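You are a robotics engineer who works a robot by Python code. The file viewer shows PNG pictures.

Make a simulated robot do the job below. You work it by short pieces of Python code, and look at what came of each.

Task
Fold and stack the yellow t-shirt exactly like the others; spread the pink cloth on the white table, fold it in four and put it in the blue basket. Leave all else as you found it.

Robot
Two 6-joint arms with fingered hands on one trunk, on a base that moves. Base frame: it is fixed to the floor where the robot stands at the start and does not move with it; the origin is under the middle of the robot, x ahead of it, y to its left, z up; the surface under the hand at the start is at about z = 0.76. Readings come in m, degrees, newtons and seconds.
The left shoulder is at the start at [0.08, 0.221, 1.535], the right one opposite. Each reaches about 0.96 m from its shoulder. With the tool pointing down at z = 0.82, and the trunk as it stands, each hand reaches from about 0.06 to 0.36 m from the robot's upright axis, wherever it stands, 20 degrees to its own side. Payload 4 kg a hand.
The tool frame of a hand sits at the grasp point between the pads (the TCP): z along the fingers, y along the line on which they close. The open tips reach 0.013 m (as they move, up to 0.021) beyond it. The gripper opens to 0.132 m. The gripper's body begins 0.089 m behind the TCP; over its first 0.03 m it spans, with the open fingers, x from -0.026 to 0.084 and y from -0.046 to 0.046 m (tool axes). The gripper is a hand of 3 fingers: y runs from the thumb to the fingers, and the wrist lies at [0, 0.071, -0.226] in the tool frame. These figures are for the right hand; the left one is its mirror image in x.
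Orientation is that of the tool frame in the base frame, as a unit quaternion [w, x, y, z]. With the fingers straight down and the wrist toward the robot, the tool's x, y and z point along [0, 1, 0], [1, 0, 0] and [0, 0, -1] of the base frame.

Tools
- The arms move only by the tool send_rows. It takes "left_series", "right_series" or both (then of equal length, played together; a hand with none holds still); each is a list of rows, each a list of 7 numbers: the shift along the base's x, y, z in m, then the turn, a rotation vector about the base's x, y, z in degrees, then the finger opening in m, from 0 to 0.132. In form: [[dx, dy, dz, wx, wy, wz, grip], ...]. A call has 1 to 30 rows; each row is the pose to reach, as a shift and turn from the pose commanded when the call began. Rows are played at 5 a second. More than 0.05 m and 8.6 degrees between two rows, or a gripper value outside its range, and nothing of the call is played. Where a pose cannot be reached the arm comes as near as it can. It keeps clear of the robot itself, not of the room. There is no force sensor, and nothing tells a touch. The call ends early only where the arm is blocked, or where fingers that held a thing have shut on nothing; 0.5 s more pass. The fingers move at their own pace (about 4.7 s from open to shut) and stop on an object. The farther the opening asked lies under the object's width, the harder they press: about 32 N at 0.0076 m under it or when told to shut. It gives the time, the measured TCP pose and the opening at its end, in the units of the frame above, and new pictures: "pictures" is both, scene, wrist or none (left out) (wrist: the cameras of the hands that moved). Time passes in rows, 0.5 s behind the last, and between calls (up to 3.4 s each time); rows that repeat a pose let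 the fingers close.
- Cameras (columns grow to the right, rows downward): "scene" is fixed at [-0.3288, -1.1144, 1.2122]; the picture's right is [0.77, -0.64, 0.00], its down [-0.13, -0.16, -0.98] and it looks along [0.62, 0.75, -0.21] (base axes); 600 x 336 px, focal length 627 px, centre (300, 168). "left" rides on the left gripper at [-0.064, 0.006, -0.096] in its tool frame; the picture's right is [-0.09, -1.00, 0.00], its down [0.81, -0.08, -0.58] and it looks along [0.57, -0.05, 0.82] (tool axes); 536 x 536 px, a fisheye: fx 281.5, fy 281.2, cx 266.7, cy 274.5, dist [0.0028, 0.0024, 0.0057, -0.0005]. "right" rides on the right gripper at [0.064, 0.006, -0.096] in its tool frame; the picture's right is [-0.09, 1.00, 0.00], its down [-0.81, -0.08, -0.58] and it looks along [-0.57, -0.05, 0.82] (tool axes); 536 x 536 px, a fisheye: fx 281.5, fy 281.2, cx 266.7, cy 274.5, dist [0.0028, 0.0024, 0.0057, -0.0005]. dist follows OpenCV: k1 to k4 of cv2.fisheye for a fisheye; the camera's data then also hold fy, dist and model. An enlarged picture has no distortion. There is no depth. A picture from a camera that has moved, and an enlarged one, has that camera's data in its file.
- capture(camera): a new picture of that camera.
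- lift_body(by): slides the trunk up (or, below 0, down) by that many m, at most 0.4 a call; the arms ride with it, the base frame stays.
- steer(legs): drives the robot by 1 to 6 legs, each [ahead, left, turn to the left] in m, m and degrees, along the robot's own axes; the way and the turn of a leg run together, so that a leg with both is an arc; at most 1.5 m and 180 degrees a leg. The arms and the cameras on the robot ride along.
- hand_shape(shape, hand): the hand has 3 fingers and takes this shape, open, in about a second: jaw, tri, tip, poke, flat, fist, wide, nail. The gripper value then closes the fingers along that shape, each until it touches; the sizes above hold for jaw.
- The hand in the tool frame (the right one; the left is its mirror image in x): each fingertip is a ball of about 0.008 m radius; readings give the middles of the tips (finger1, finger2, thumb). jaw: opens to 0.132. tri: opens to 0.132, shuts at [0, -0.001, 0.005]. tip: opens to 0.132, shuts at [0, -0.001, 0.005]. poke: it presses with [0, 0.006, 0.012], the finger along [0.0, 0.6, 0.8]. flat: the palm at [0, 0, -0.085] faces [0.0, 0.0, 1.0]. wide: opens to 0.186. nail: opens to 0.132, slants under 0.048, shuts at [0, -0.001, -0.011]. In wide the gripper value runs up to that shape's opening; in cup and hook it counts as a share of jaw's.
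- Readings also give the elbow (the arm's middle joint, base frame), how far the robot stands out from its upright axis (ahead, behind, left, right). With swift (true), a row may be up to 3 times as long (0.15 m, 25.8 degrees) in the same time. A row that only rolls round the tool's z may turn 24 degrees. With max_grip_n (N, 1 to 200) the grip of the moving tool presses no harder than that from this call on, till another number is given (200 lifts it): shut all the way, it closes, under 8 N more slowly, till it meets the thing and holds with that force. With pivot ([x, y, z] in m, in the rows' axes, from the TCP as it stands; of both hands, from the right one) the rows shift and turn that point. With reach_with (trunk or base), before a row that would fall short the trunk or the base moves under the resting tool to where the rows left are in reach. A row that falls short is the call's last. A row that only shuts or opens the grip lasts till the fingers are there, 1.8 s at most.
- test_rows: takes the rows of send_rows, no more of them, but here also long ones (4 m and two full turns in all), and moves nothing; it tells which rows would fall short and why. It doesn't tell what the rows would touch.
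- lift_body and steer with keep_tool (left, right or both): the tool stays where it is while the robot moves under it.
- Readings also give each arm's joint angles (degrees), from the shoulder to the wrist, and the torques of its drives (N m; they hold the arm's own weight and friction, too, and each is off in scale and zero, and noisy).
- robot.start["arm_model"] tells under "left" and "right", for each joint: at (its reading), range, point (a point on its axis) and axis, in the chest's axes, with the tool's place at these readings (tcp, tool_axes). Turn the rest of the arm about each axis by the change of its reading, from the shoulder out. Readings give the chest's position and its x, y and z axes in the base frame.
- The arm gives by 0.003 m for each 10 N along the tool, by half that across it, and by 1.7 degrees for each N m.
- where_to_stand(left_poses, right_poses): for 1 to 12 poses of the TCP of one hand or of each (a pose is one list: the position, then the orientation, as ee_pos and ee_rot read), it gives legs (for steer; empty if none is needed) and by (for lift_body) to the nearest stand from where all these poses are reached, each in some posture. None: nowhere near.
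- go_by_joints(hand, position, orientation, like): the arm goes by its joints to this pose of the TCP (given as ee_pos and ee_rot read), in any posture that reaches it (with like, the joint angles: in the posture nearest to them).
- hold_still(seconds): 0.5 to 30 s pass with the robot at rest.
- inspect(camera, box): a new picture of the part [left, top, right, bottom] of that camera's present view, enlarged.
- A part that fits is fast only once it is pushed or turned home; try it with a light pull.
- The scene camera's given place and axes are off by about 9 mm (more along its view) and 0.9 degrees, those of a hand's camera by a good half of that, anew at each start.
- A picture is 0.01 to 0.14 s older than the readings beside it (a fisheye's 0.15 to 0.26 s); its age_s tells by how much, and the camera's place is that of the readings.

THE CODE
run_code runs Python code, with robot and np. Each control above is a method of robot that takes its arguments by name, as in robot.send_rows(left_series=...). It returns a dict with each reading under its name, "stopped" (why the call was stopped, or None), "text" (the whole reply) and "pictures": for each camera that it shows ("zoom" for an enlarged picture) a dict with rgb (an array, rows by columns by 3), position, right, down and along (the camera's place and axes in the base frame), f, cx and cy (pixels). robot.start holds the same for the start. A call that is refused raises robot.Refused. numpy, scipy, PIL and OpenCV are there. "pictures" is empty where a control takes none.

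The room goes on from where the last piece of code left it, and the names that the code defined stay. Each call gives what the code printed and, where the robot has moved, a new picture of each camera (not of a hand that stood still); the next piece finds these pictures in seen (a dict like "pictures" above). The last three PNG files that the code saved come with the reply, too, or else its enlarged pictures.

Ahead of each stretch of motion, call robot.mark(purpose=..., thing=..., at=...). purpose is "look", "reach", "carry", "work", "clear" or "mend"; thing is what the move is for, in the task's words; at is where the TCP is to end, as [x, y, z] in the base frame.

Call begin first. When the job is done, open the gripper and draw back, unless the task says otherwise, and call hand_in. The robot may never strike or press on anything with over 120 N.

Request:
begin()

```text
The code runs in /workdir/runs/start0.
time_s: 0.0
left_ee_pos: [0.5641, 0.2711, 0.8581]
left_ee_rot: [-0.001, 0.707, 0.707, -0.001]
left_grip_width: 0.132
left_shape: jaw
left_fingertips: [[-0.0131, 0.0735, 0.0053], [0.0122, 0.0743, 0.0057], [0.0004, -0.0751, 0.004]]
left_joint angles: [5.2, 37.0, 0.0, 29.2, -3.5, -105.9, -5.0]
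left_joint torques: [0.03, 18.66, -0.91, 5.69, -0.29, -0.54, 0.0]
left_elbow: [0.335, 0.244, 1.259]
right_ee_pos: [0.5559, -0.2795, 0.8824]
right_ee_rot: [0.0, 0.706, 0.708, 0.0]
right_grip_width: 0.132
right_shape: jaw
right_fingertips: [[0.0122, 0.074, 0.0054], [-0.0121, 0.0737, 0.0049], [0.0003, -0.0757, 0.0036]]
right_joint angles: [6.1, 30.8, 0.0, 44.8, -4.4, -115.2, -6.6]
right_joint torques: [-0.68, 16.34, 0.64, 6.17, -0.16, -0.42, 0.13]
right_elbow: [0.303, -0.245, 1.232]
trunk travel left (down, up): [-0.788, 0.052]
robot x, y, heading: [0.0013, -0.0009, -0.0]
stands out: [0.69, 0.29, 0.31, 0.32]
chest position: [0.0051, -0.0, 1.535]
chest axes: [[1.0, 0.0, -0.0033], [0.0, 1.0, 0.0], [0.0033, 0.0, 1.0]]
at 0 s; pictures: scene, right, left
```

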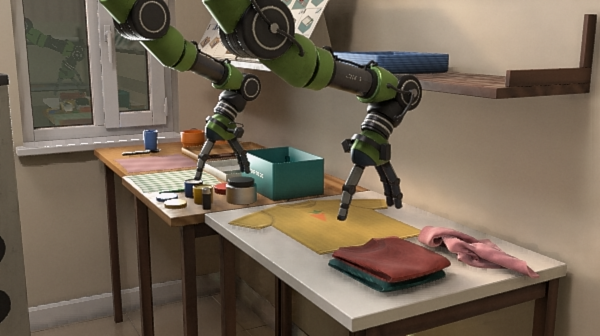

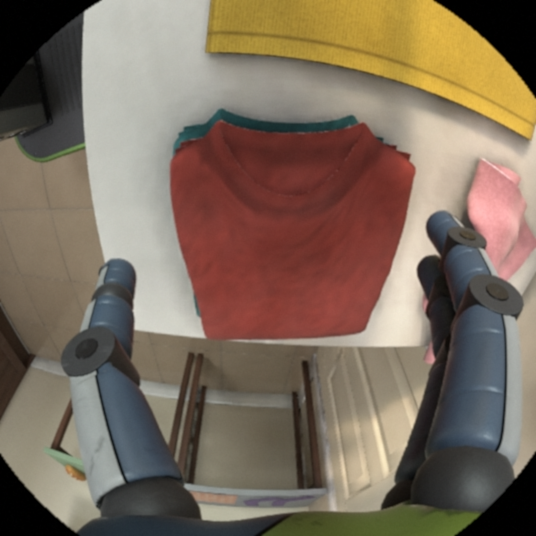

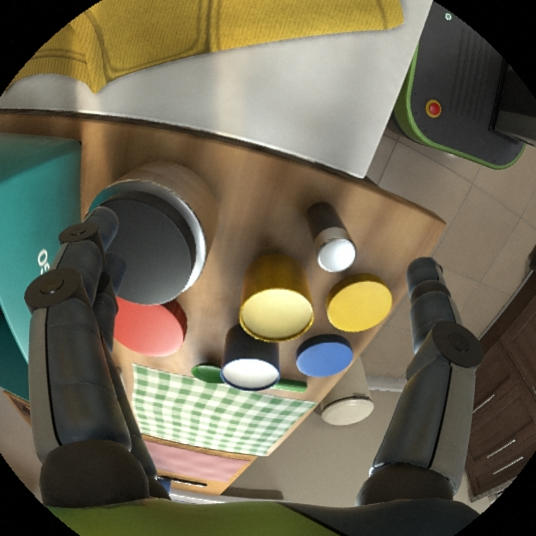

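```python
import numpy as np, json
from PIL import Image
st=robot.start
print(st.keys())
for k,v in st['pictures'].items():
    print(k,{a:(b if a!='rgb' else b.shape) for a,b in v.items()})
print(st['arm_model'])
z1=robot.inspect(camera='scene',box=[190,160,400,280])
z2=robot.inspect(camera='scene',box=[320,200,580,336])
z3=robot.inspect(camera='scene',box=[300,0,600,168])
print(z1.keys()); print(z1['text'])
for i,z in enumerate([z1,z2,z3]):
    p=z['pictures']['zoom']; print({a:(b if a!='rgb' else b.shape) for a,b in p.items()})
    Image.fromarray(p['rgb']).save(f'z{i}.png')
```

```text
dict_keys(['stopped', 'text', 'time_s', 'left_ee_pos', 'left_ee_rot', 'left_grip_width', 'left_shape', 'left_fingertips', 'left_joint angles', 'left_joint torques', 'left_elbow', 'right_ee_pos', 'right_ee_rot', 'right_grip_width', 'right_shape', 'right_fingertips', 'right_joint angles', 'right_joint torques', 'right_elbow', 'trunk travel left (down, up)', 'robot x, y, heading', 'stands out', 'chest position', 'chest axes', 'pictures', 'arm_model'])
scene {'position': array([-0.3288, -1.1144,  1.2122]), 'right': array([ 0.7696, -0.6385,  0.    ]), 'down': array([-0.1336, -0.161 , -0.9779]), 'along': array([ 0.6244,  0.7526, -0.2092]), 'f': 627.0, 'cx': 300.0, 'cy': 168.0, 'age_s': 0.035, 'rgb': (336, 600, 3)}
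right {'position': array([ 0.5609, -0.2155,  0.9795]), 'right': array([ 0.9957, -0.0922, -0.0012]), 'down': array([-0.0747, -0.8143,  0.5755]), 'along': array([-0.054 , -0.573 , -0.8178]), 'f': 281.5, 'cx': 266.7, 'cy': 274.5, 'fy': 281.2, 'dist': array([ 0.0028,  0.0024,  0.0057, -0.0005]), 'model': 'fisheye', 'age_s': 0.235, 'rgb': (536, 536, 3)}
left {'position': array([0.5699, 0.2076, 0.9539]), 'right': array([-0.9958, -0.092 ,  0.0015]), 'down': array([-0.0743,  0.8144,  0.5756]), 'along': array([-0.0543,  0.573 , -0.8177]), 'f': 281.5, 'cx': 266.7, 'cy': 274.5, 'fy': 281.2, 'dist': array([ 0.0028,  0.0024,  0.0057, -0.0005]), 'model': 'fisheye', 'age_s': 0.171, 'rgb': (536, 536, 3)}
{'left': {'at': [5.21, 37.04, 0.0, 29.16, -3.47, -105.93, -4.96], 'range': [[-107.0, 107.0], [-66.0, 124.0], [0.0, 0.0], [2.0, 147.0], [-164.0, 164.0], [-115.0, 115.0], [-172.0, 172.0]], 'point': [[0.0746, 0.2209, 0.104], [0.0749, 0.2209, 0.0004], [0.1427, 0.227, -0.0892], [0.3309, 0.2441, -0.2752], [0.4157, 0.2518, -0.3539], [0.6279, 0.2711, -0.447], [0.5832, 0.2711, -0.5009]], 'axis': [[-0.0033, 0.0, 1.0], [0.0908, -0.9959, 0.0003], [0.0, 0.0, 0.0], [0.0908, -0.9959, 0.0003], [-0.9125, -0.0831, 0.4006], [0.0665, -0.9963, -0.0551], [0.6386, 0.0001, 0.7696]], 'slides': [False, False, False, False, False, False, False], 'tcp': [0.5584, 0.2711, -0.673], 'tool_axes': [[0.0, 1.0, -0.0001], [1.0, 0.0, 0.0055], [0.0055, -0.0001, -1.0]]}, 'right': {'at': [6.13, 30.76, 0.0, 44.79, -4.43, -115.16, -6.63], 'range': [[-107.0, 107.0], [-66.0, 124.0], [0.0, 0.0], [2.0, 147.0], [-164.0, 164.0], [-115.0, 115.0], [-172.0, 172.0]], 'point': [[0.0746, -0.2208, 0.104], [0.0749, -0.2208, 0.0004], [0.1324, -0.2269, -0.0961], [0.299, -0.2448, -0.3017], [0.3952, -0.2551, -0.3654], [0.6193, -0.2792, -0.4227],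 [0.5747, -0.2793, -0.4766]], 'axis': [[0.0033, 0.0, -1.0], [-0.1068, -0.9943, -0.0003], [0.0, 0.0, 0.0], [-0.1068, -0.9943, -0.0003], [0.9637, -0.1035, -0.2463], [-0.0876, -0.9934, 0.0745], [-0.6381, -0.0014, -0.7699]], 'slides': [False, False, False, False, False, False, False], 'tcp': [0.55, -0.2794, -0.6487], 'tool_axes': [[-0.0013, 1.0, -0.0008], [1.0, 0.0013, 0.0061], [0.0061, -0.0008, -1.0]]}}
dict_keys(['stopped', 'text', '2.80 times; it has an f, cx and cy of its own', 'pictures'])
2.80 times; it has an f, cx and cy of its own
{'position': array([-0.3288, -1.1144,  1.2122]), 'right': array([ 0.7696, -0.6385,  0.    ]), 'down': array([-0.1336, -0.161 , -0.9779]), 'along': array([ 0.6244,  0.7526, -0.2092]), 'f': 1755.6, 'cx': 314.0, 'cy': 22.4, 'age_s': 0.035, 'rgb': (336, 600, 3)}
{'position': array([-0.3288, -1.1144,  1.2122]), 'right': array([ 0.7696, -0.6385,  0.    ]), 'down': array([-0.1336, -0.161 , -0.9779]), 'along': array([ 0.6244,  0.7526, -0.2092]), 'f': 1446.9, 'cx': -46.2, 'cy': -51.7, 'age_s': 0.035, 'rgb': (336, 600, 3)}
{'position': array([-0.3288, -1.1144,  1.2122]), 'right': array([ 0.7696, -0.6385,  0.    ]), 'down': array([-0.1336, -0.161 , -0.9779]), 'along': array([ 0.6244,  0.7526, -0.2092]), 'f': 1254.0, 'cx': 0.0, 'cy': 336.0, 'age_s': 0.035, 'rgb': (336, 600, 3)}
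at 0 s; pictures: z0.png, z1.png, z2.png
```

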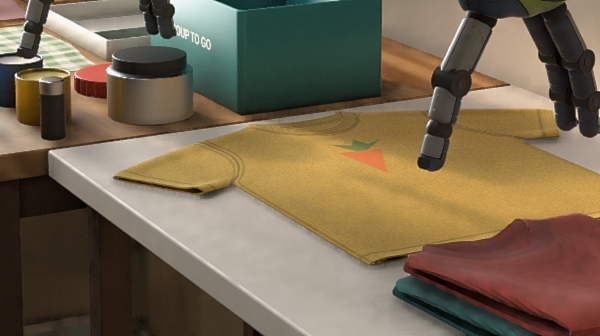

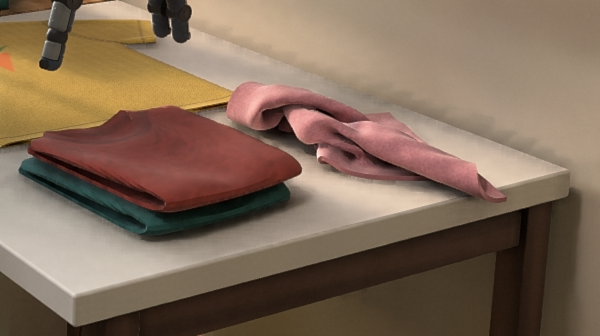

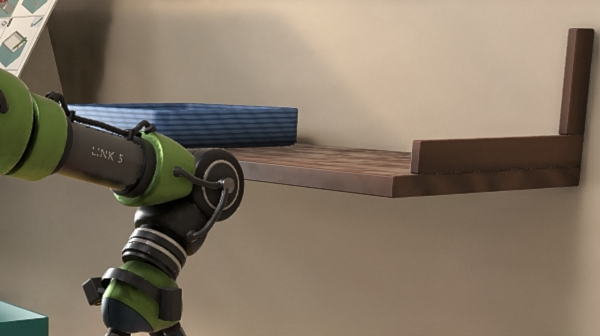

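```python
import cv2
from scipy.spatial.transform import Rotation as Rot
def proj(p,P):
    P=np.asarray(P,float); d=P-p['position']
    x=d@p['right']; y=d@p['down']; z=d@p['along']
    if p.get('model')=='fisheye':
        r=np.hypot(x,y); th=np.arctan2(r,z); k=p['dist']
        td=th*(1+k[0]*th**2+k[1]*th**4+k[2]*th**6+k[3]*th**8)
        s=td/np.maximum(r,1e-9)
        return np.stack([p['f']*x*s+p['cx'],p['fy']*y*s+p['cy']],-1)
    z=np.where(z>1e-6,z,np.nan)
    return np.stack([p['f']*x/z+p['cx'],p.get('fy',p['f'])*y/z+p['cy']],-1)
def ray(p,u,v):
    x=(u-p['cx'])/p['f']; y=(v-p['cy'])/p.get('fy',p['f'])
    if p.get('model')=='fisheye':
        td=np.hypot(x,y); th=td; k=p['dist']
        for _ in range(20):
            th=td/(1+k[0]*th**2+k[1]*th**4+k[2]*th**6+k[3]*th**8)
        s=np.sin(th)/max(td,1e-9); d=x*s*p['right']+y*s*p['down']+np.cos(th)*p['along']
    else:
        d=x*p['right']+y*p['down']+p['along']
    return d/np.linalg.norm(d)
def onz(p,u,v,z):
    d=ray(p,u,v); t=(z-p['position'][2])/d[2]; return p['position']+t*d
def tri(obs):
    A=np.zeros((3,3));b=np.zeros(3)
    for p,u,v in obs:
        d=ray(p,u,v); M=np.eye(3)-np.outer(d,d); A+=M; b+=M@p['position']
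    X=np.linalg.solve(A,b)
    return X,[float(np.linalg.norm(np.cross(X-p['position'],ray(p,u,v)))) for p,u,v in obs]
def ortho(p,xr,yr,z,res=0.001,grid=0.05,name=None):
    # picture: up = +x, left = +y
    xs=np.arange(xr[1],xr[0],-res); ys=np.arange(yr[1],yr[0],-res)
    X,Y=np.meshgrid(xs,ys,indexing='ij')
    uv=proj(p,np.stack([X,Y,np.full_like(X,z)],-1)).astype(np.float32)
    uv=np.nan_to_num(uv,nan=-10)
    im=cv2.remap(np.ascontiguousarray(p['rgb']),uv[...,0]-0.5,uv[...,1]-0.5,cv2.INTER_CUBIC)
    if grid:
        ov=im.copy()
        for x in np.arange(np.ceil(xr[0]/grid)*grid,xr[1],grid):
            r=int(round((xr[1]-x)/res)); cv2.line(ov,(0,r),(im.shape[1],r),(0,255,255),1)
        for y in np.arange(np.ceil(yr[0]/grid)*grid,yr[1],grid):
            c=int(round((yr[1]-y)/res)); cv2.line(ov,(c,0),(c,im.shape[0]),(0,255,255),1)
        im=cv2.addWeighted(ov,0.3,im,0.7,0)
        for x in np.arange(np.ceil(xr[0]/grid)*grid,xr[1],grid):
            r=int(round((xr[1]-x)/res)); cv2.putText(im,f'{x:.2f}',(2,r-2),0,0.4,(0,0,255),1)
        for y in np.arange(np.ceil(yr[0]/grid)*grid,yr[1],grid):
            c=int(round((yr[1]-y)/res)); cv2.putText(im,f'{y:.2f}',(c+1,12),0,0.35,(0,0,255),1)
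    if name: Image.fromarray(im).save(name)
    return im
S0=st['pictures']
ortho(S0['scene'],(0.25,1.1),(-0.7,0.45),0.76,res=0.001,name='o1.png')
ortho(S0['right'],(0.25,1.1),(-0.7,0.2),0.76,res=0.001,name='o2.png')
ortho(S0['left'],(0.25,1.1),(-0.2,0.7),0.76,res=0.001,name='o3.png')
```

```text
at 0 s; pictures: o1.png, o2.png, o3.png
```

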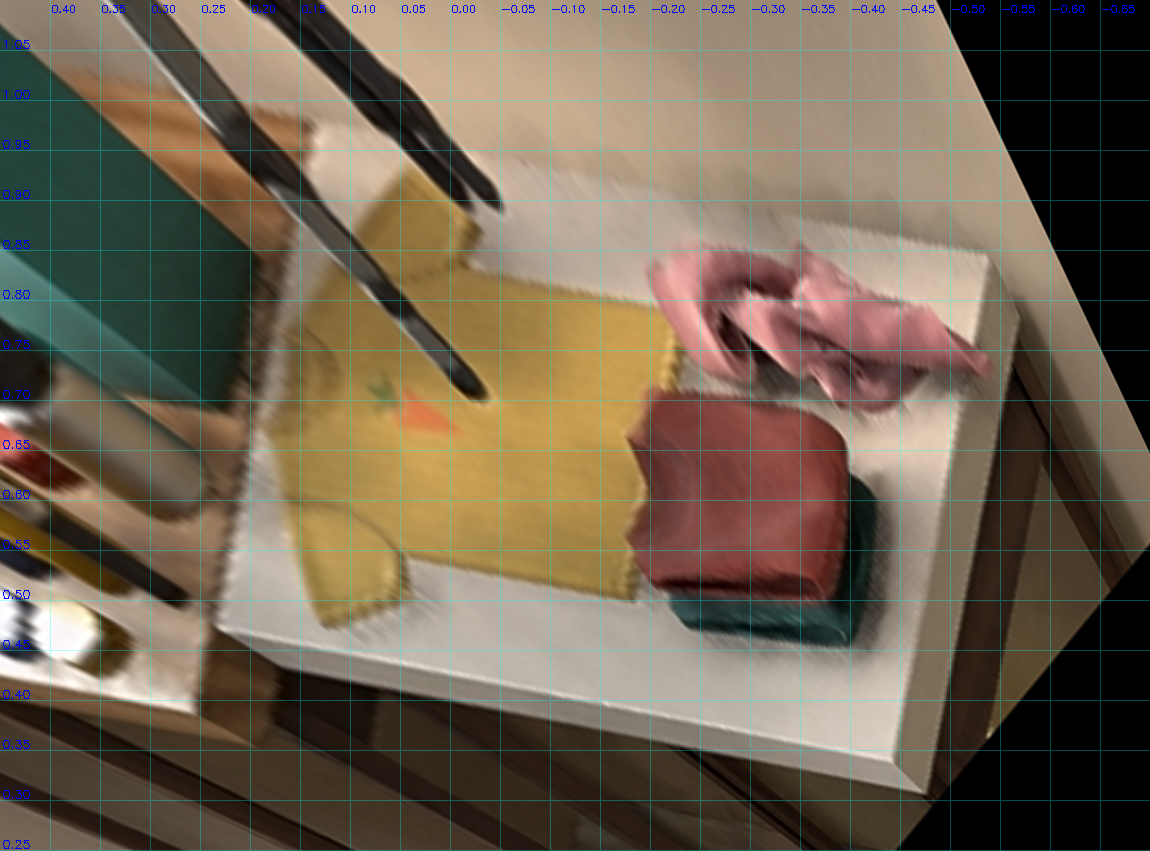

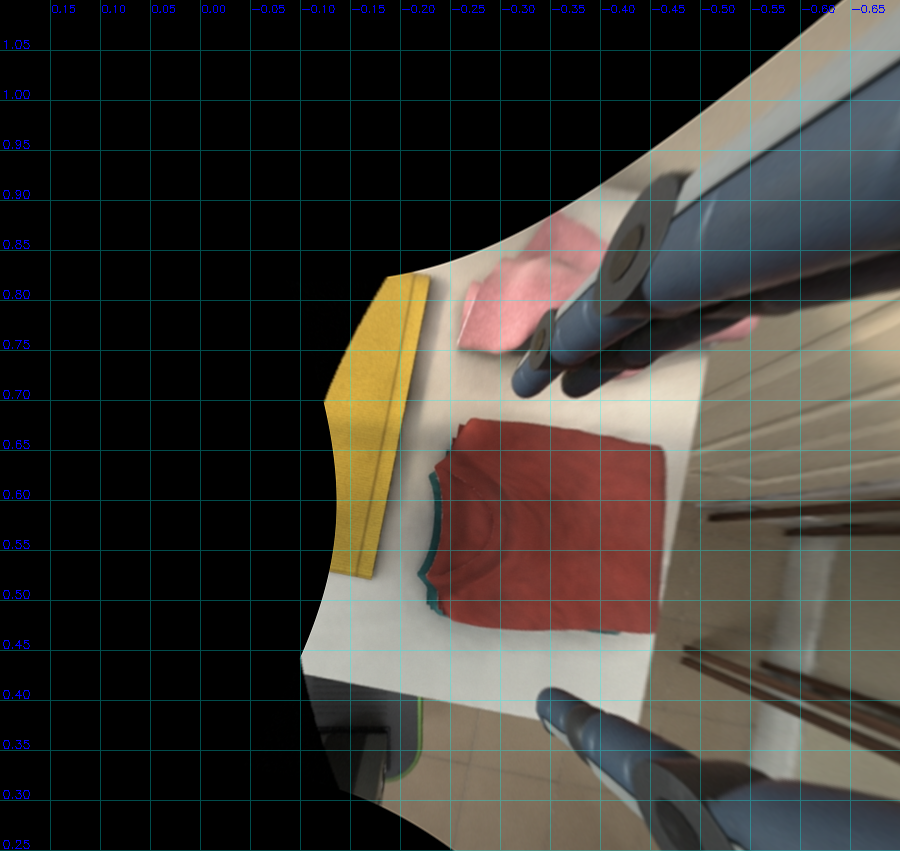

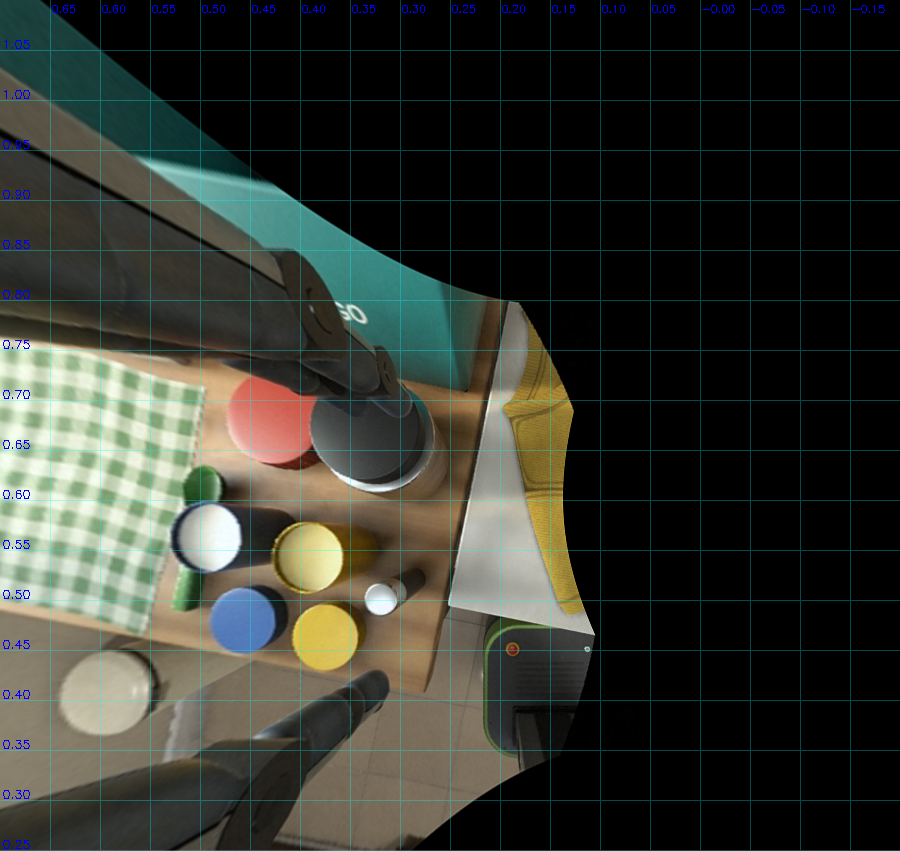

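```python
def zoom(cam,box,name,scale=1):
    p=robot.inspect(camera=cam,box=box)['pictures']['zoom']
    im=Image.fromarray(p['rgb'])
    if scale!=1: im=im.resize((int(im.width*scale),int(im.height*scale)),Image.BICUBIC)
    im.save(name); return p
a=zoom('scene',[322,230,412,295],'z0.png',2)
b=zoom('scene',[372,230,462,295],'z1.png',2)
c=zoom('right',[155,90,425,350],'z2.png',2)
```

```text
at 0 s; pictures: z0.png, z1.png, z2.png
```

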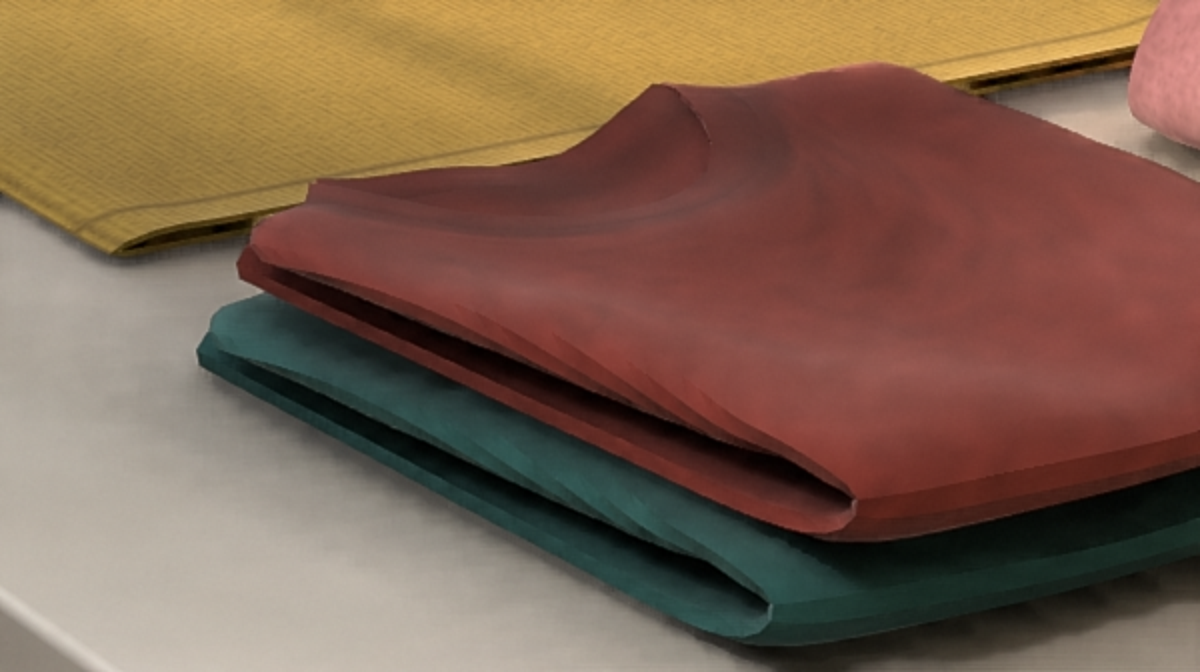

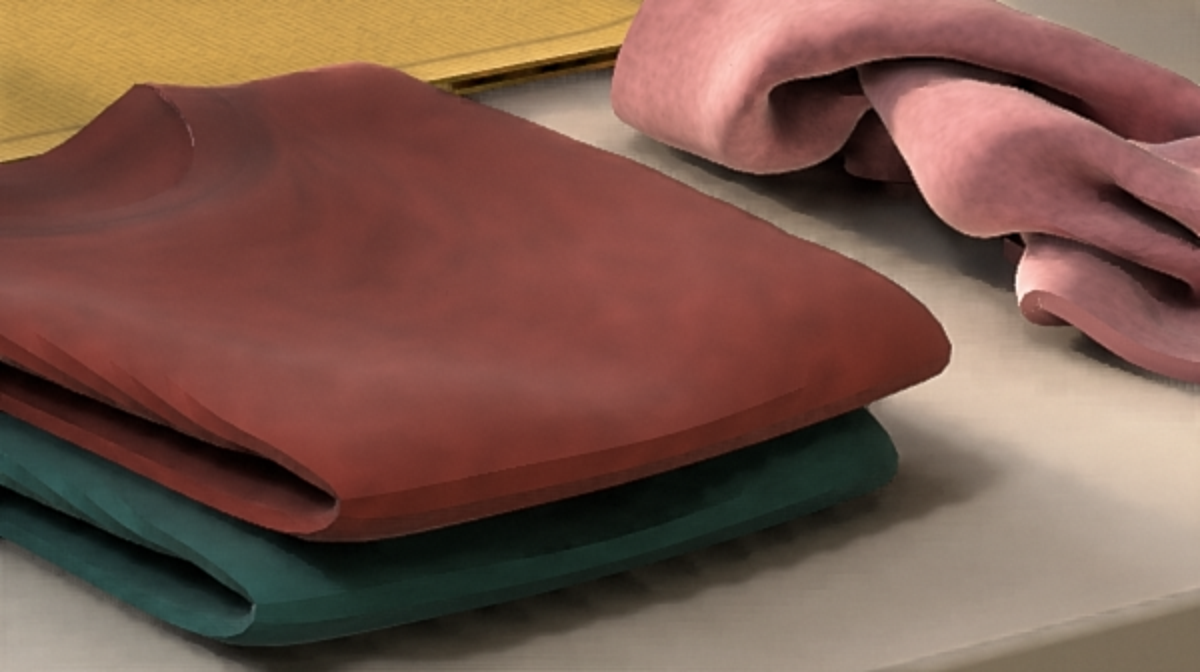

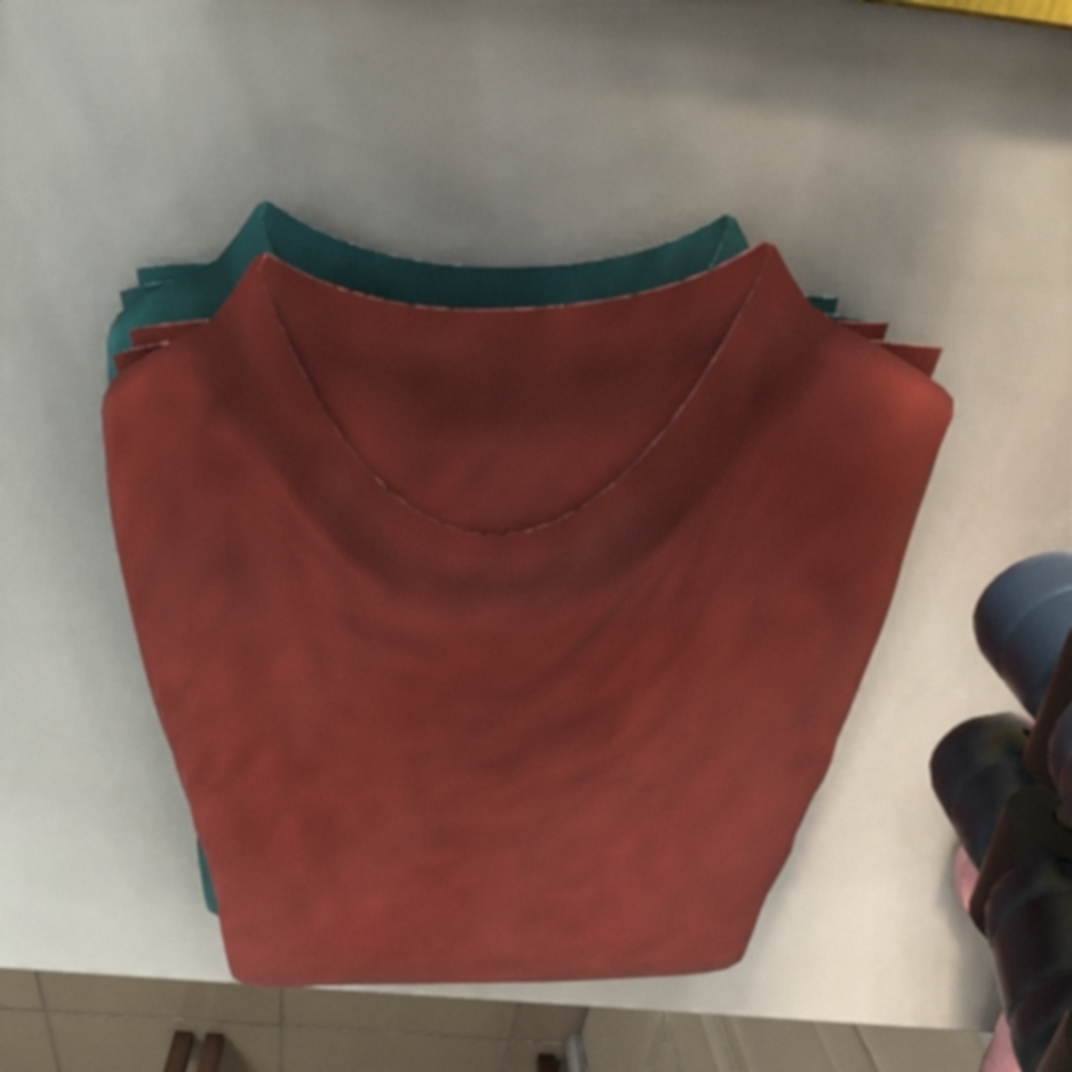

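```python
a=zoom('scene',[225,185,325,241],'z0.png',2)
b=zoom('scene',[300,185,430,258],'z1.png',2)
c=zoom('scene',[412,210,548,286],'z2.png',2)
```

```text
at 0 s; pictures: z0.png, z1.png, z2.png
```

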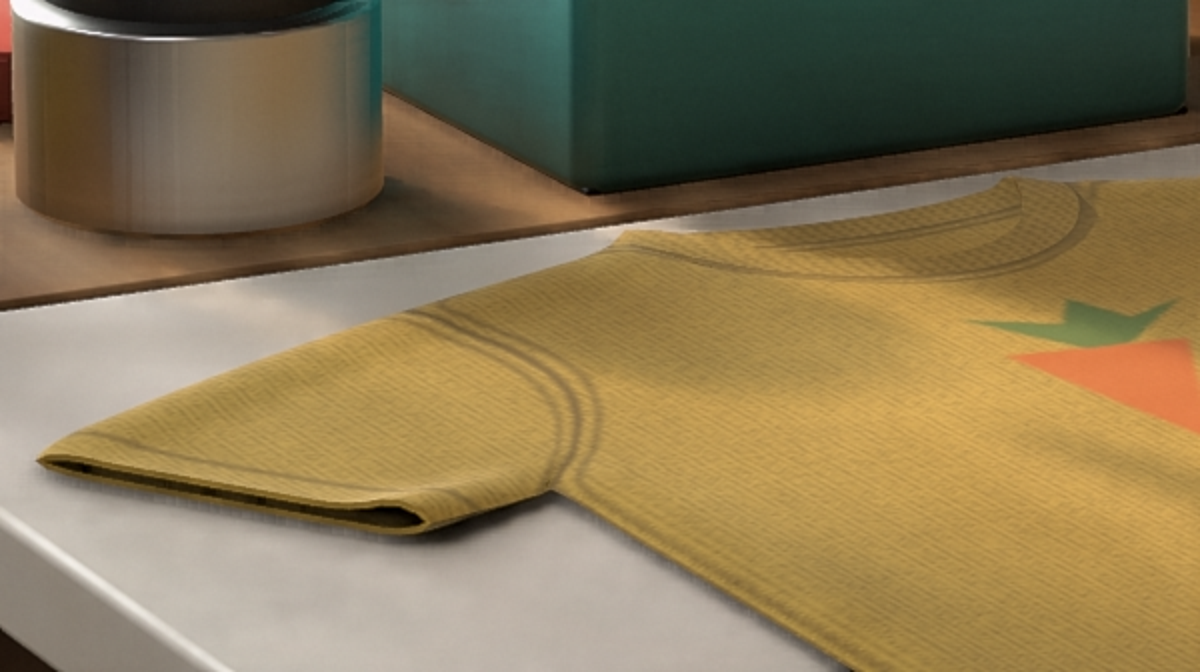

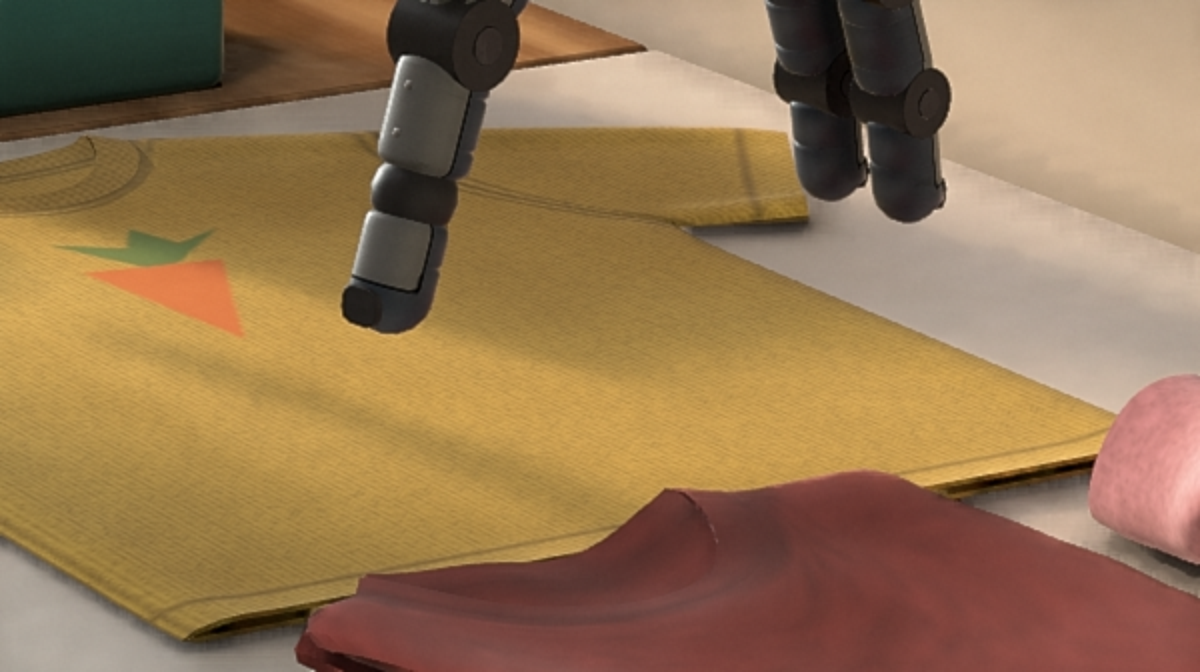

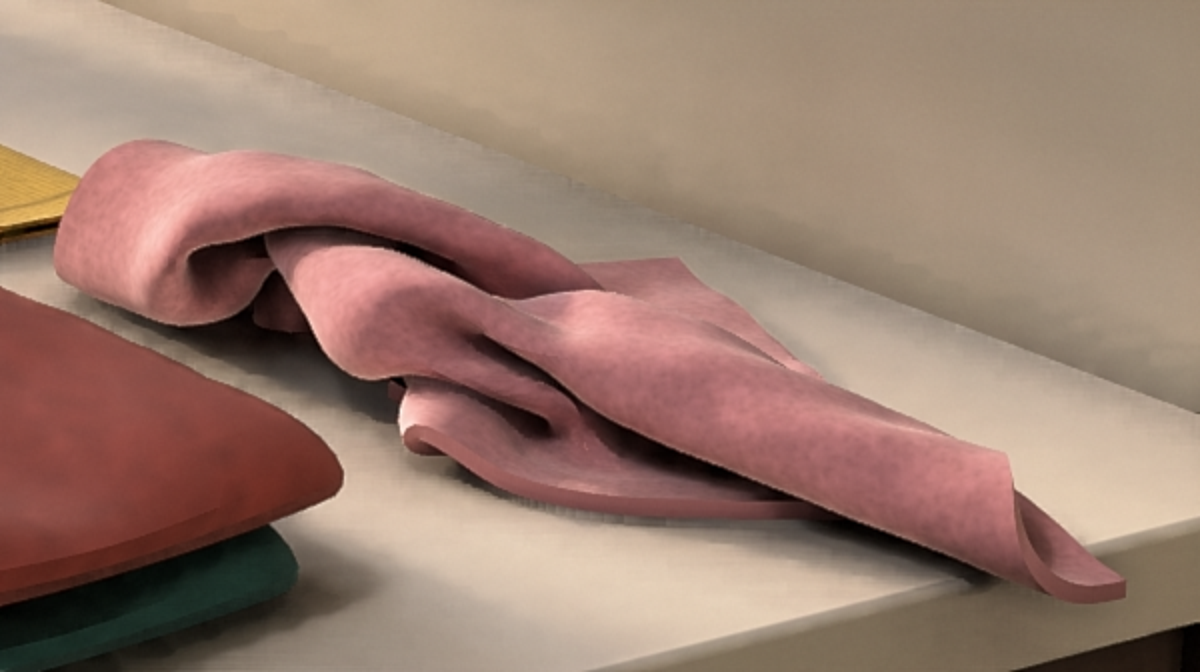

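```python
a=zoom('scene',[0,0,600,336],'z0.png',2)
b=zoom('scene',[180,0,460,157],'z1.png',2)
c=zoom('scene',[0,150,330,336],'z2.png',2)
```

```text
at 0 s; pictures: z0.png, z1.png, z2.png
```

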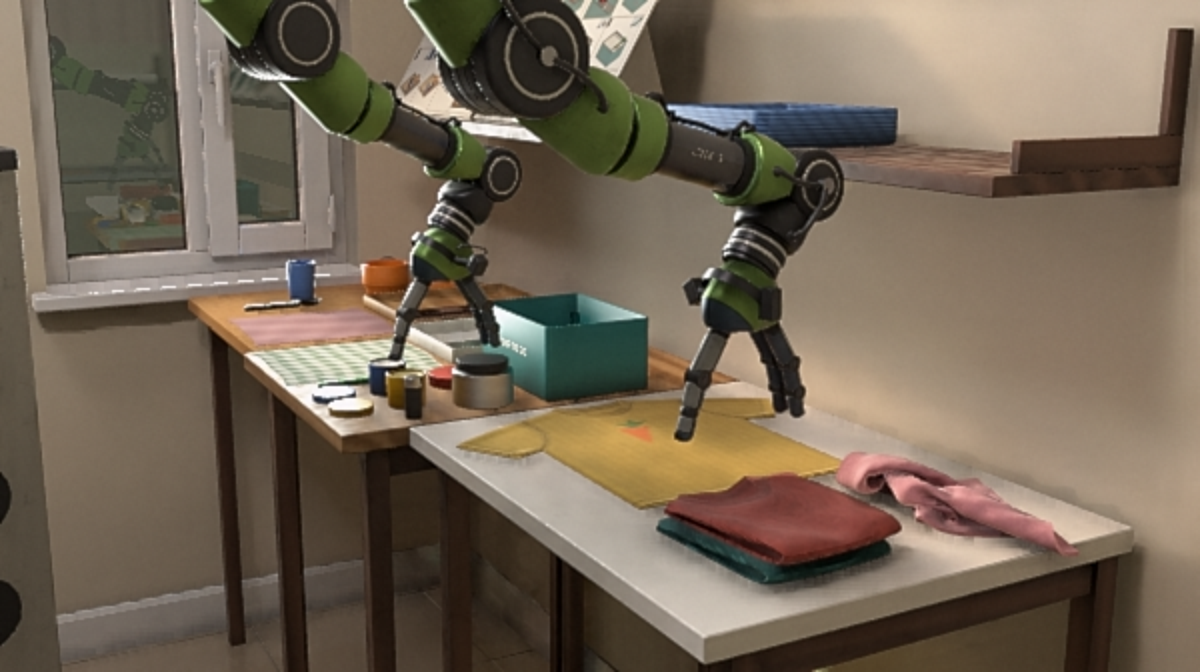

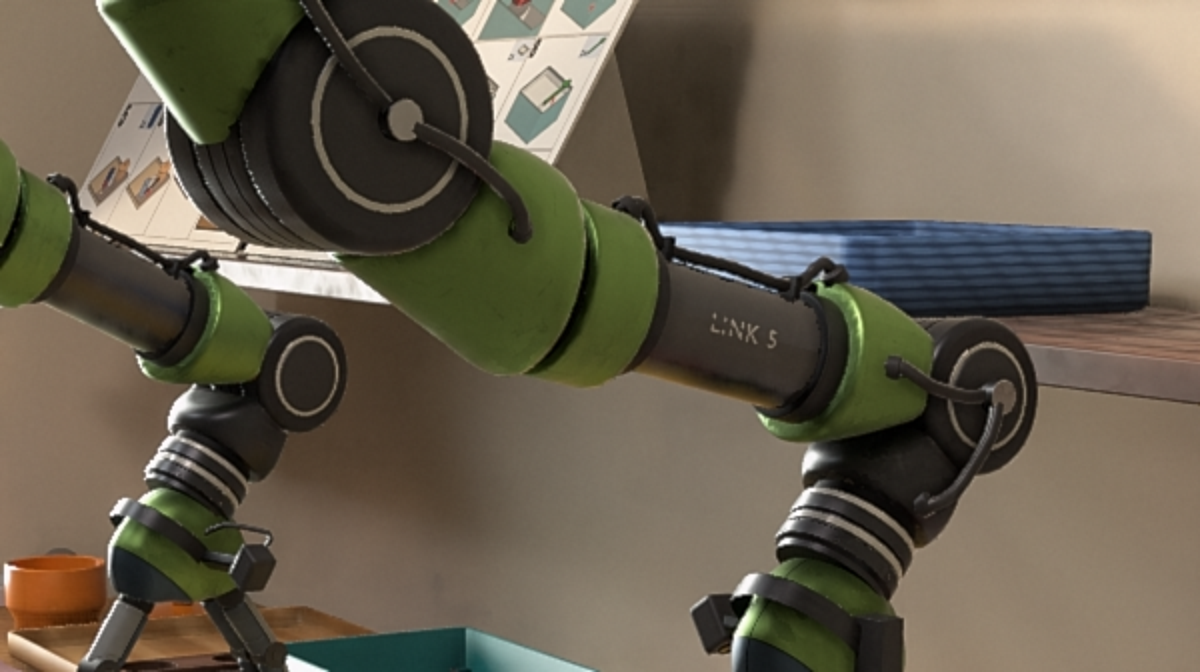

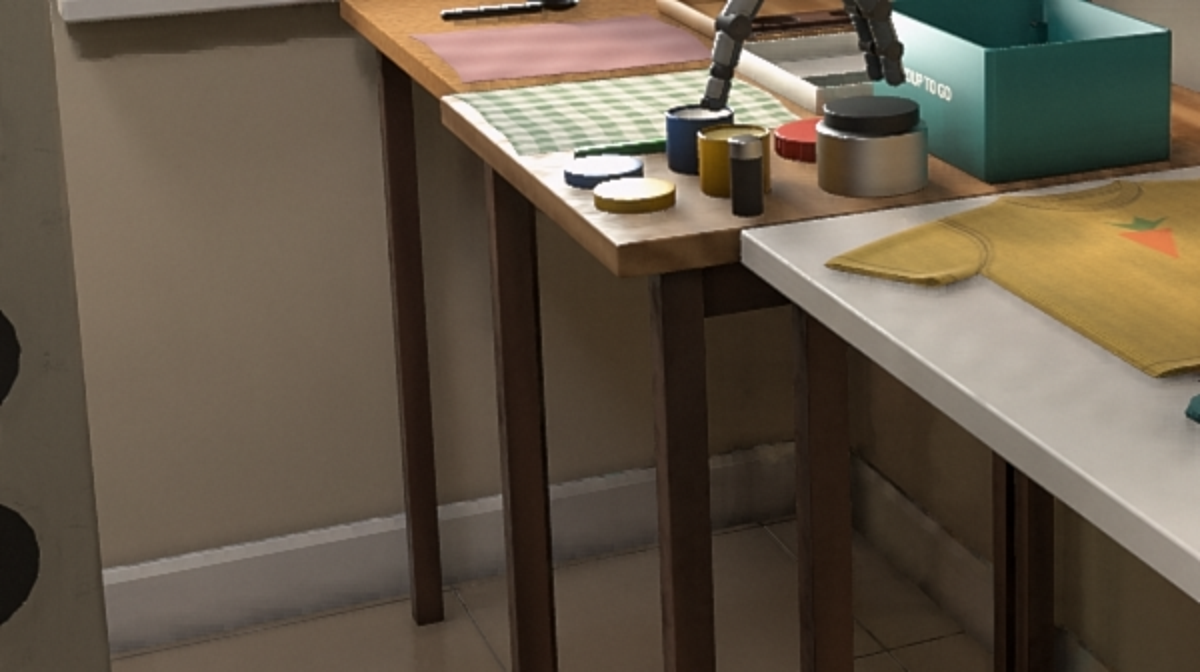

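```python
AM=st['arm_model']
def fk(side,q,full=False):
    m=AM[side]; Rr=np.eye(3); t=np.zeros(3); pts=[];axs=[]
    for i in range(7):
        a=np.array(m['axis'][i]); p=np.array(m['point'][i])
        pts.append(Rr@p+t); 
        if np.linalg.norm(a)<0.5: axs.append(a); continue
        a=a/np.linalg.norm(a); axs.append(Rr@a)
        Ri=Rot.from_rotvec(a*np.radians(q[i]-m['at'][i])).as_matrix()
        t=Rr@(p-Ri@p)+t; Rr=Rr@Ri
    P=Rr@np.array(m['tcp'])+t; T=Rr@np.array(m['tool_axes']).T
    return (P,T,np.array(pts),np.array(axs)) if full else (P,T)
def ik(side,P,T,q0,it=60):
    q=np.array(q0,float); rg=np.array(AM[side]['range'])
    for _ in range(it):
        p,t,pts,axs=fk(side,q,True)
        e=np.r_[P-p,0.3*Rot.from_matrix(T@t.T).as_rotvec()]
        if np.linalg.norm(e)<2e-4: break
        J=np.array([np.r_[np.cross(axs[i],p-pts[i]),0.3*axs[i]] for i in range(7)]).T
        dq=J.T@np.linalg.solve(J@J.T+1e-4*np.eye(6),e)
        dq=np.degrees(dq); dq*=min(1,15/np.abs(dq).max())
        q=np.clip(q+dq,rg[:,0],rg[:,1])
    return q,np.linalg.norm(e)
for s in('left','right'):
    P,T,pts,axs=fk(s,st[s+'_joint angles'],True); print(s,P,pts.round(3))
sc=S0['scene']
# table corners (full scene px, from the 2x view)
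for n,(u,v) in dict(NL=(411/2,428/2),NR=(703/2,640/2),FR=(1134/2,528/2),FL=(745/2,382/2)).items():
    print(n,onz(sc,u,v,0.76).round(3))
print('left cam NL',onz(S0['left'],363,177,0.76).round(3))
print('tri NL',tri([(sc,411/2,428/2),(S0['left'],363,177)]))
print('tri wood corner',tri([(sc,342/2,437/2),(S0['left'],445,222)]))
print('tri hem near',tri([(sc,300+187/1200*130,185+637/672*73),(S0['right'],208,52)]))
for z in(0.15,0.2,0.25,0.3): print(z,[onz(S0['left'],u,v,z).round(3) for u,v in [(395,110),(410,138),(510,168),(433,108)]],[onz(S0['right'],u,v,z).round(3) for u,v in [(85,145),(35,160),(17,140)]])
# floor line of the wall
for u,v in[(760/1200*330+0,150+522/672*186),(130/1200*330,150+655/672*186),(990/1200*330,150+640/672*186),(1070/1200*330,150+700/672*186)]: print(onz(sc,u,v,0).round(3))
```

```text
left [ 0.55832515  0.27106749 -0.67321256] [[ 0.075  0.221  0.104]
 [ 0.075  0.221  0.   ]
 [ 0.143  0.227 -0.089]
 [ 0.331  0.244 -0.275]
 [ 0.416  0.252 -0.354]
 [ 0.628  0.271 -0.447]
 [ 0.583  0.271 -0.501]]
right [ 0.55039675 -0.27911428 -0.64827721] [[ 0.075 -0.221  0.104]
 [ 0.075 -0.221  0.   ]
 [ 0.132 -0.227 -0.096]
 [ 0.299 -0.245 -0.302]
 [ 0.395 -0.255 -0.365]
 [ 0.62  -0.279 -0.422]
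 [ 0.575 -0.279 -0.476]]
NL [0.474 0.233 0.76 ]
NR [ 0.335 -0.444  0.76 ]
FR [ 0.845 -0.54   0.76 ]
FL [0.978 0.127 0.76 ]
left cam NL [0.496 0.251 0.76 ]
tri NL (array([0.48974737, 0.25491598, 0.75099078]), [0.0027049058008252204, 0.0027049058008250014])
tri wood corner (array([0.40064348, 0.27897455, 0.75048202]), [0.001292231249486689, 0.0012922312494867394])
tri hem near (array([ 0.51842824, -0.16627626,  0.7510775 ]), [0.003530865362692372, 0.003530865362692273])
0.15 [array([0.205, 0.166, 0.15 ]), array([0.137, 0.237, 0.15 ]), array([-0.322,  0.218,  0.15 ]), array([0.081, 0.124, 0.15 ])] [array([-0.034, -0.23 ,  0.15 ]), array([-0.281, -0.215,  0.15 ]), array([-0.347, -0.114,  0.15 ])]
0.2 [array([0.228, 0.168, 0.2  ]), array([0.164, 0.235, 0.2  ]), array([-0.266,  0.217,  0.2  ]), array([0.111, 0.129, 0.2  ])] [array([ 0.002, -0.229,  0.2  ]), array([-0.231, -0.215,  0.2  ]), array([-0.292, -0.12 ,  0.2  ])]
0.25 [array([0.25 , 0.171, 0.25 ]), array([0.191, 0.233, 0.25 ]), array([-0.211,  0.217,  0.25 ]), array([0.142, 0.134, 0.25 ])] [array([ 0.038, -0.228,  0.25 ]), array([-0.18 , -0.215,  0.25 ]), array([-0.238, -0.126,  0.25 ])]
0.3 [array([0.273, 0.173, 0.3  ]), array([0.218, 0.231, 0.3  ]), array([-0.155,  0.216,  0.3  ]), array([0.172, 0.139, 0.3  ])] [array([ 0.073, -0.227,  0.3  ]), array([-0.129, -0.215,  0.3  ]), array([-0.183, -0.133,  0.3  ])]
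[1.12 1.31 0.  ]
[0.364 1.446 0.   ]
[1.146 0.847 0.   ]
[1.126 0.675 0.   ]
at 0 s; pictures: none, as the robot has not moved
```

```python
def Rq(q): return Rot.from_quat([q[1],q[2],q[3],q[0]]).as_matrix()
def tips(r,side): return np.array(r[side+'_ee_pos'])+np.array(r[side+'_fingertips'])@Rq(r[side+'_ee_rot']).T
def drawtips(p,r,name,scale=2):
    im=cv2.resize(p['rgb'],None,fx=scale,fy=scale,interpolation=cv2.INTER_CUBIC)
    for s in('left','right'):
        for t in tips(r,s):
            uv=proj(p,t)*scale; rad=0.008*p['f']*scale/((t-p['position'])@p['along'])
            if np.all(np.isfinite(uv)) and np.all(np.abs(uv)<5000):
                cv2.circle(im,(int(uv[0]),int(uv[1])),int(rad),(255,0,0),1); print(s,t.round(4),uv.round(1))
    Image.fromarray(im).save(name)
za=robot.inspect(camera='scene',box=[320,175,420,231])['pictures']['zoom']; drawtips(za,st,'z0.png')
zb=robot.inspect(camera='scene',box=[175,140,275,196])['pictures']['zoom']; drawtips(zb,st,'z1.png')
drawtips(S0['right'],st,'z2.png')
```

```text
left [0.6376 0.258  0.8526] [-822.7  -77. ]
left [0.6384 0.2833 0.8522] [-883.6  -93.5]
left [0.489  0.2715 0.8543] [-1420.5    -2.7]
right [ 0.6299 -0.2671  0.877 ] [893.3 280.5]
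right [ 0.6296 -0.2914  0.8775] [999.2 306. ]
right [ 0.4802 -0.2794  0.8788] [319.4 438.2]
left [0.6376 0.258  0.8526] [917.3 343. ]
left [0.6384 0.2833 0.8522] [856.4 326.5]
left [0.489  0.2715 0.8543] [319.5 417.3]
right [ 0.6299 -0.2671  0.877 ] [2633.3  700.5]
right [ 0.6296 -0.2914  0.8775] [2739.2  726. ]
right [ 0.4802 -0.2794  0.8788] [2059.4  858.2]
Traceback (most recent call last):
  File "code7", line 14, in <module>
    drawtips(S0['right'],st,'z2.png')
    ~~~~~~~~^^^^^^^^^^^^^^^^^^^^^^^^^
  File "code7", line 10, in drawtips
    cv2.circle(im,(int(uv[0]),int(uv[1])),int(rad),(255,0,0),1); print(s,t.round(4),uv.round(1))
    ~~~~~~~~~~^^^^^^^^^^^^^^^^^^^^^^^^^^^^^^^^^^^^^^^^^^^^^^^^^
cv2.error: OpenCV(4.12.0) /io/opencv/modules/imgproc/src/drawing.cpp:1912: error: (-215:Assertion failed) radius >= 0 && thickness <= MAX_THICKNESS && 0 <= shift && shift <= XY_SHIFT in function 'circle'
at 0 s; pictures: z0.png, z1.png
```

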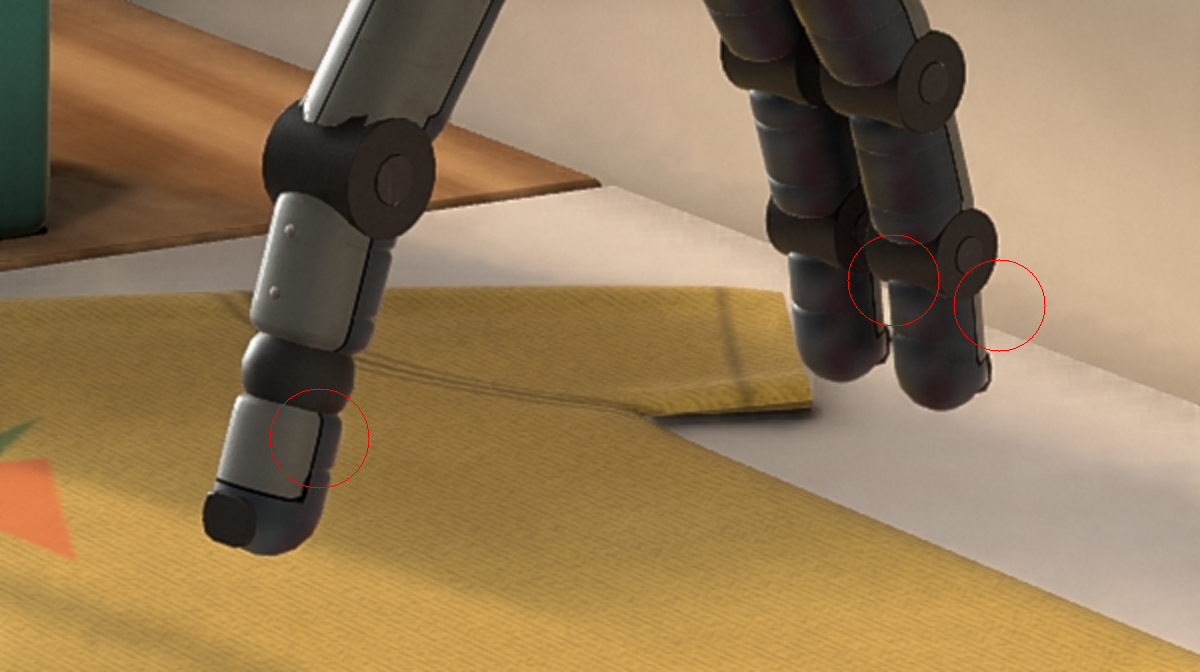

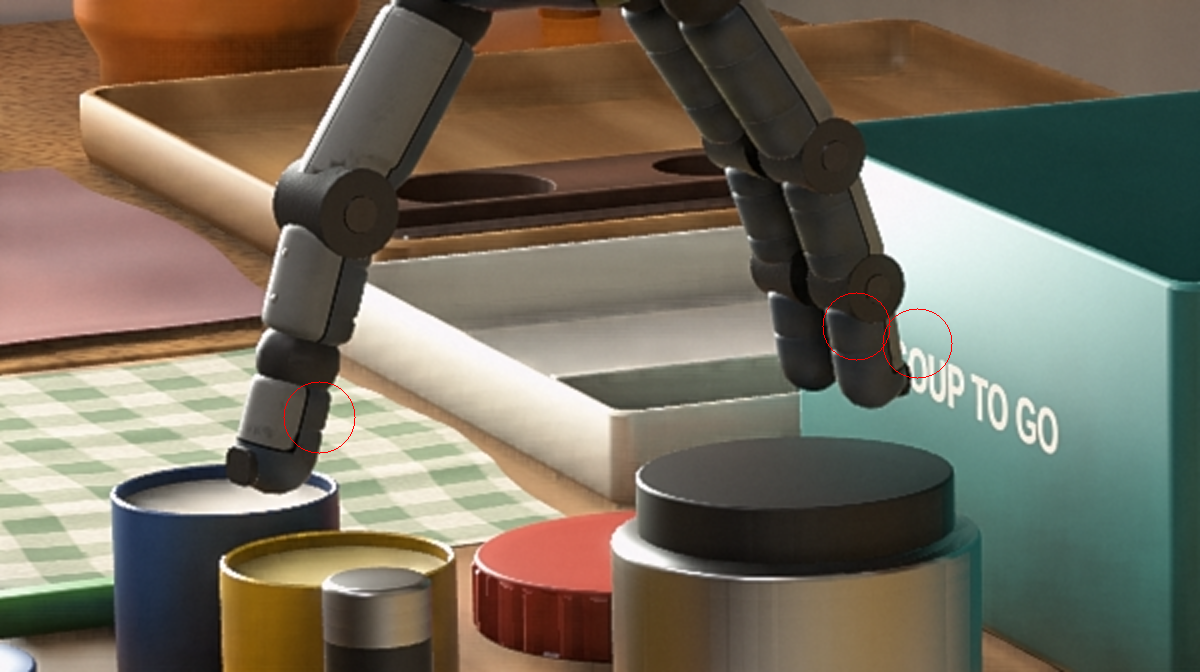

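```python
from scipy.optimize import least_squares
def full(p,u,v,scale=2):  # zoom px -> full scene px
    return ((u/scale-p['cx'])/p['f']*627+300,(v/scale-p['cy'])/p['f']*627+168)
tR=tips(st,'right'); tL=tips(st,'left')
CAL=[(tR[2],full(za,270,503)),(tR[0],full(za,840,336)),(tR[1],full(za,941,364)),(tL[2],full(zb,276,457)),(tL[0],full(zb,867,374)),(tL[1],full(zb,806,357))]
def corr(p,x):
    q=dict(p); Rm=Rot.from_rotvec(x[3:6]).as_matrix(); q['position']=p['position']+x[:3]
    for k in('right','down','along'): q[k]=Rm@p[k]
    return q
def fitscene():
    def f(x):
        c=corr(sc,x); r=[(proj(c,P)-np.array(uv))/0.4 for P,uv in CAL]
        return np.r_[np.concatenate(r),x[:3]/0.007,x[3:6]/np.radians(0.6)]
    s=least_squares(f,np.zeros(6)); print(s.x[:3].round(4),np.degrees(s.x[3:]).round(2),(s.fun[:-6]*0.4).round(1)); return s.x
XS=fitscene()
def SC(p): return corr(p,XS)
c=SC(sc)
print('tri NL',tri([(c,411/2,428/2),(S0['left'],363,177)]))
print('tri wood corner',tri([(c,342/2,437/2),(S0['left'],445,222)]))
print('tri hem near',tri([(c,300+187/1200*130,185+637/672*73),(S0['right'],208,52)]))
for z in (0.755,0.76,0.765):
  print(z,[onz(c,u,v,z).round(3) for n,(u,v) in dict(NL=(411/2,428/2),NR=(703/2,640/2),FR=(1134/2,528/2),FL=(745/2,382/2)).items()])
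```

```text
[-0.001  -0.0002  0.0143] [-0.29 -0.07 -0.35] [-0.2 -0.3 -0.1  0.1  0.3 -0.  -0.4 -0.3  0.2  0.3  0.2  0.3]
tri NL (array([0.49617511, 0.2506636 , 0.76004231]), [0.0006795914530688533, 0.0006795914530686239])
tri wood corner (array([0.40911553, 0.27499385, 0.75867483]), [0.00026475192173136444, 0.0002647519217313975])
tri hem near (array([ 0.52254846, -0.17089133,  0.76182704]), [0.00034368299996101215, 0.0003436829999612896])
0.755 [array([0.505, 0.264, 0.755]), array([ 0.363, -0.427,  0.755]), array([ 0.894, -0.528,  0.755]), array([1.027, 0.155, 0.755])]
0.76 [array([0.496, 0.25 , 0.76 ]), array([ 0.356, -0.434,  0.76 ]), array([ 0.881, -0.534,  0.76 ]), array([1.013, 0.142, 0.76 ])]
0.765 [array([0.487, 0.235, 0.765]), array([ 0.348, -0.441,  0.765]), array([ 0.868, -0.54 ,  0.765]), array([0.998, 0.128, 0.765])]
at 0 s; pictures: none, as the robot has not moved
```

```python
TH=np.radians(-11.4); RT=Rot.from_euler('z',TH).as_matrix()   # table axes (u away from robot, v left) -> base
def B(p): return RT@np.asarray(p,float)
def U(p): return RT.T@np.asarray(p,float)
def TC(p):
    q=dict(p)
    for k in('position','right','down','along'): q[k]=U(p[k])
    return q
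def onplane(p,u,v,ax,val):
    d=ray(p,u,v); t=(val-p['position'][ax])/d[ax]; return p['position']+t*d
c=TC(SC(sc))
ortho(c,(0.38,1.02),(-0.4,0.4),0.764,res=0.0007,name='o1.png')
# wall from the floor line
for u,v in[(990/1200*330,150+640/672*186),(1070/1200*330,150+700/672*186)]: print('floor',onz(c,u,v,0).round(3))
for wall in(0.98,1.0,1.02):
    b=onplane(c,1180/2,185/2,0,wall); print('wall',wall,'shelf back bottom',b.round(3),'front bottom',onz(c,994/2,197/2,b[2]).round(3))
    f=onz(c,994/2,197/2,b[2]); ft=onplane(c,994/2,177/2,0,f[0]); print('  front top',ft.round(3))
    print('  basket back right bottom',onz(c,896/2,144/2,ft[2]).round(3))
r=TC(S0['right'])
print('stack', [tri([(c,*a),(r,*b)]) for a,b in [((322+315/1200*90,230+182/672*65),(218,122)),((322+660/1200*90,230+85/672*65),(364,123))]])
```

```text
floor [0.976 1.054 0.   ]
floor [0.99  0.882 0.   ]
wall 0.98 shelf back bottom [ 0.98  -0.354  1.113] front bottom [ 0.73  -0.356  1.113]
  front top [ 0.73  -0.354  1.131]
  basket back right bottom [0.971 0.043 1.131]
wall 1.0 shelf back bottom [ 1.    -0.339  1.111] front bottom [ 0.746 -0.341  1.111]
  front top [ 0.746 -0.339  1.129]
  basket back right bottom [0.99  0.065 1.129]
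wall 1.02 shelf back bottom [ 1.02  -0.324  1.109] front bottom [ 0.761 -0.326  1.109]
  front top [ 0.761 -0.324  1.127]
  basket back right bottom [1.01  0.087 1.127]
stack [(array([ 0.56713114, -0.11939644,  0.79121883]), [0.0056586190385391226, 0.00565861903853898]), (array([ 0.65391777, -0.10246046,  0.79288092]), [0.002741493863355903, 0.0027414938633560583])]
at 0 s; pictures: o1.png
```

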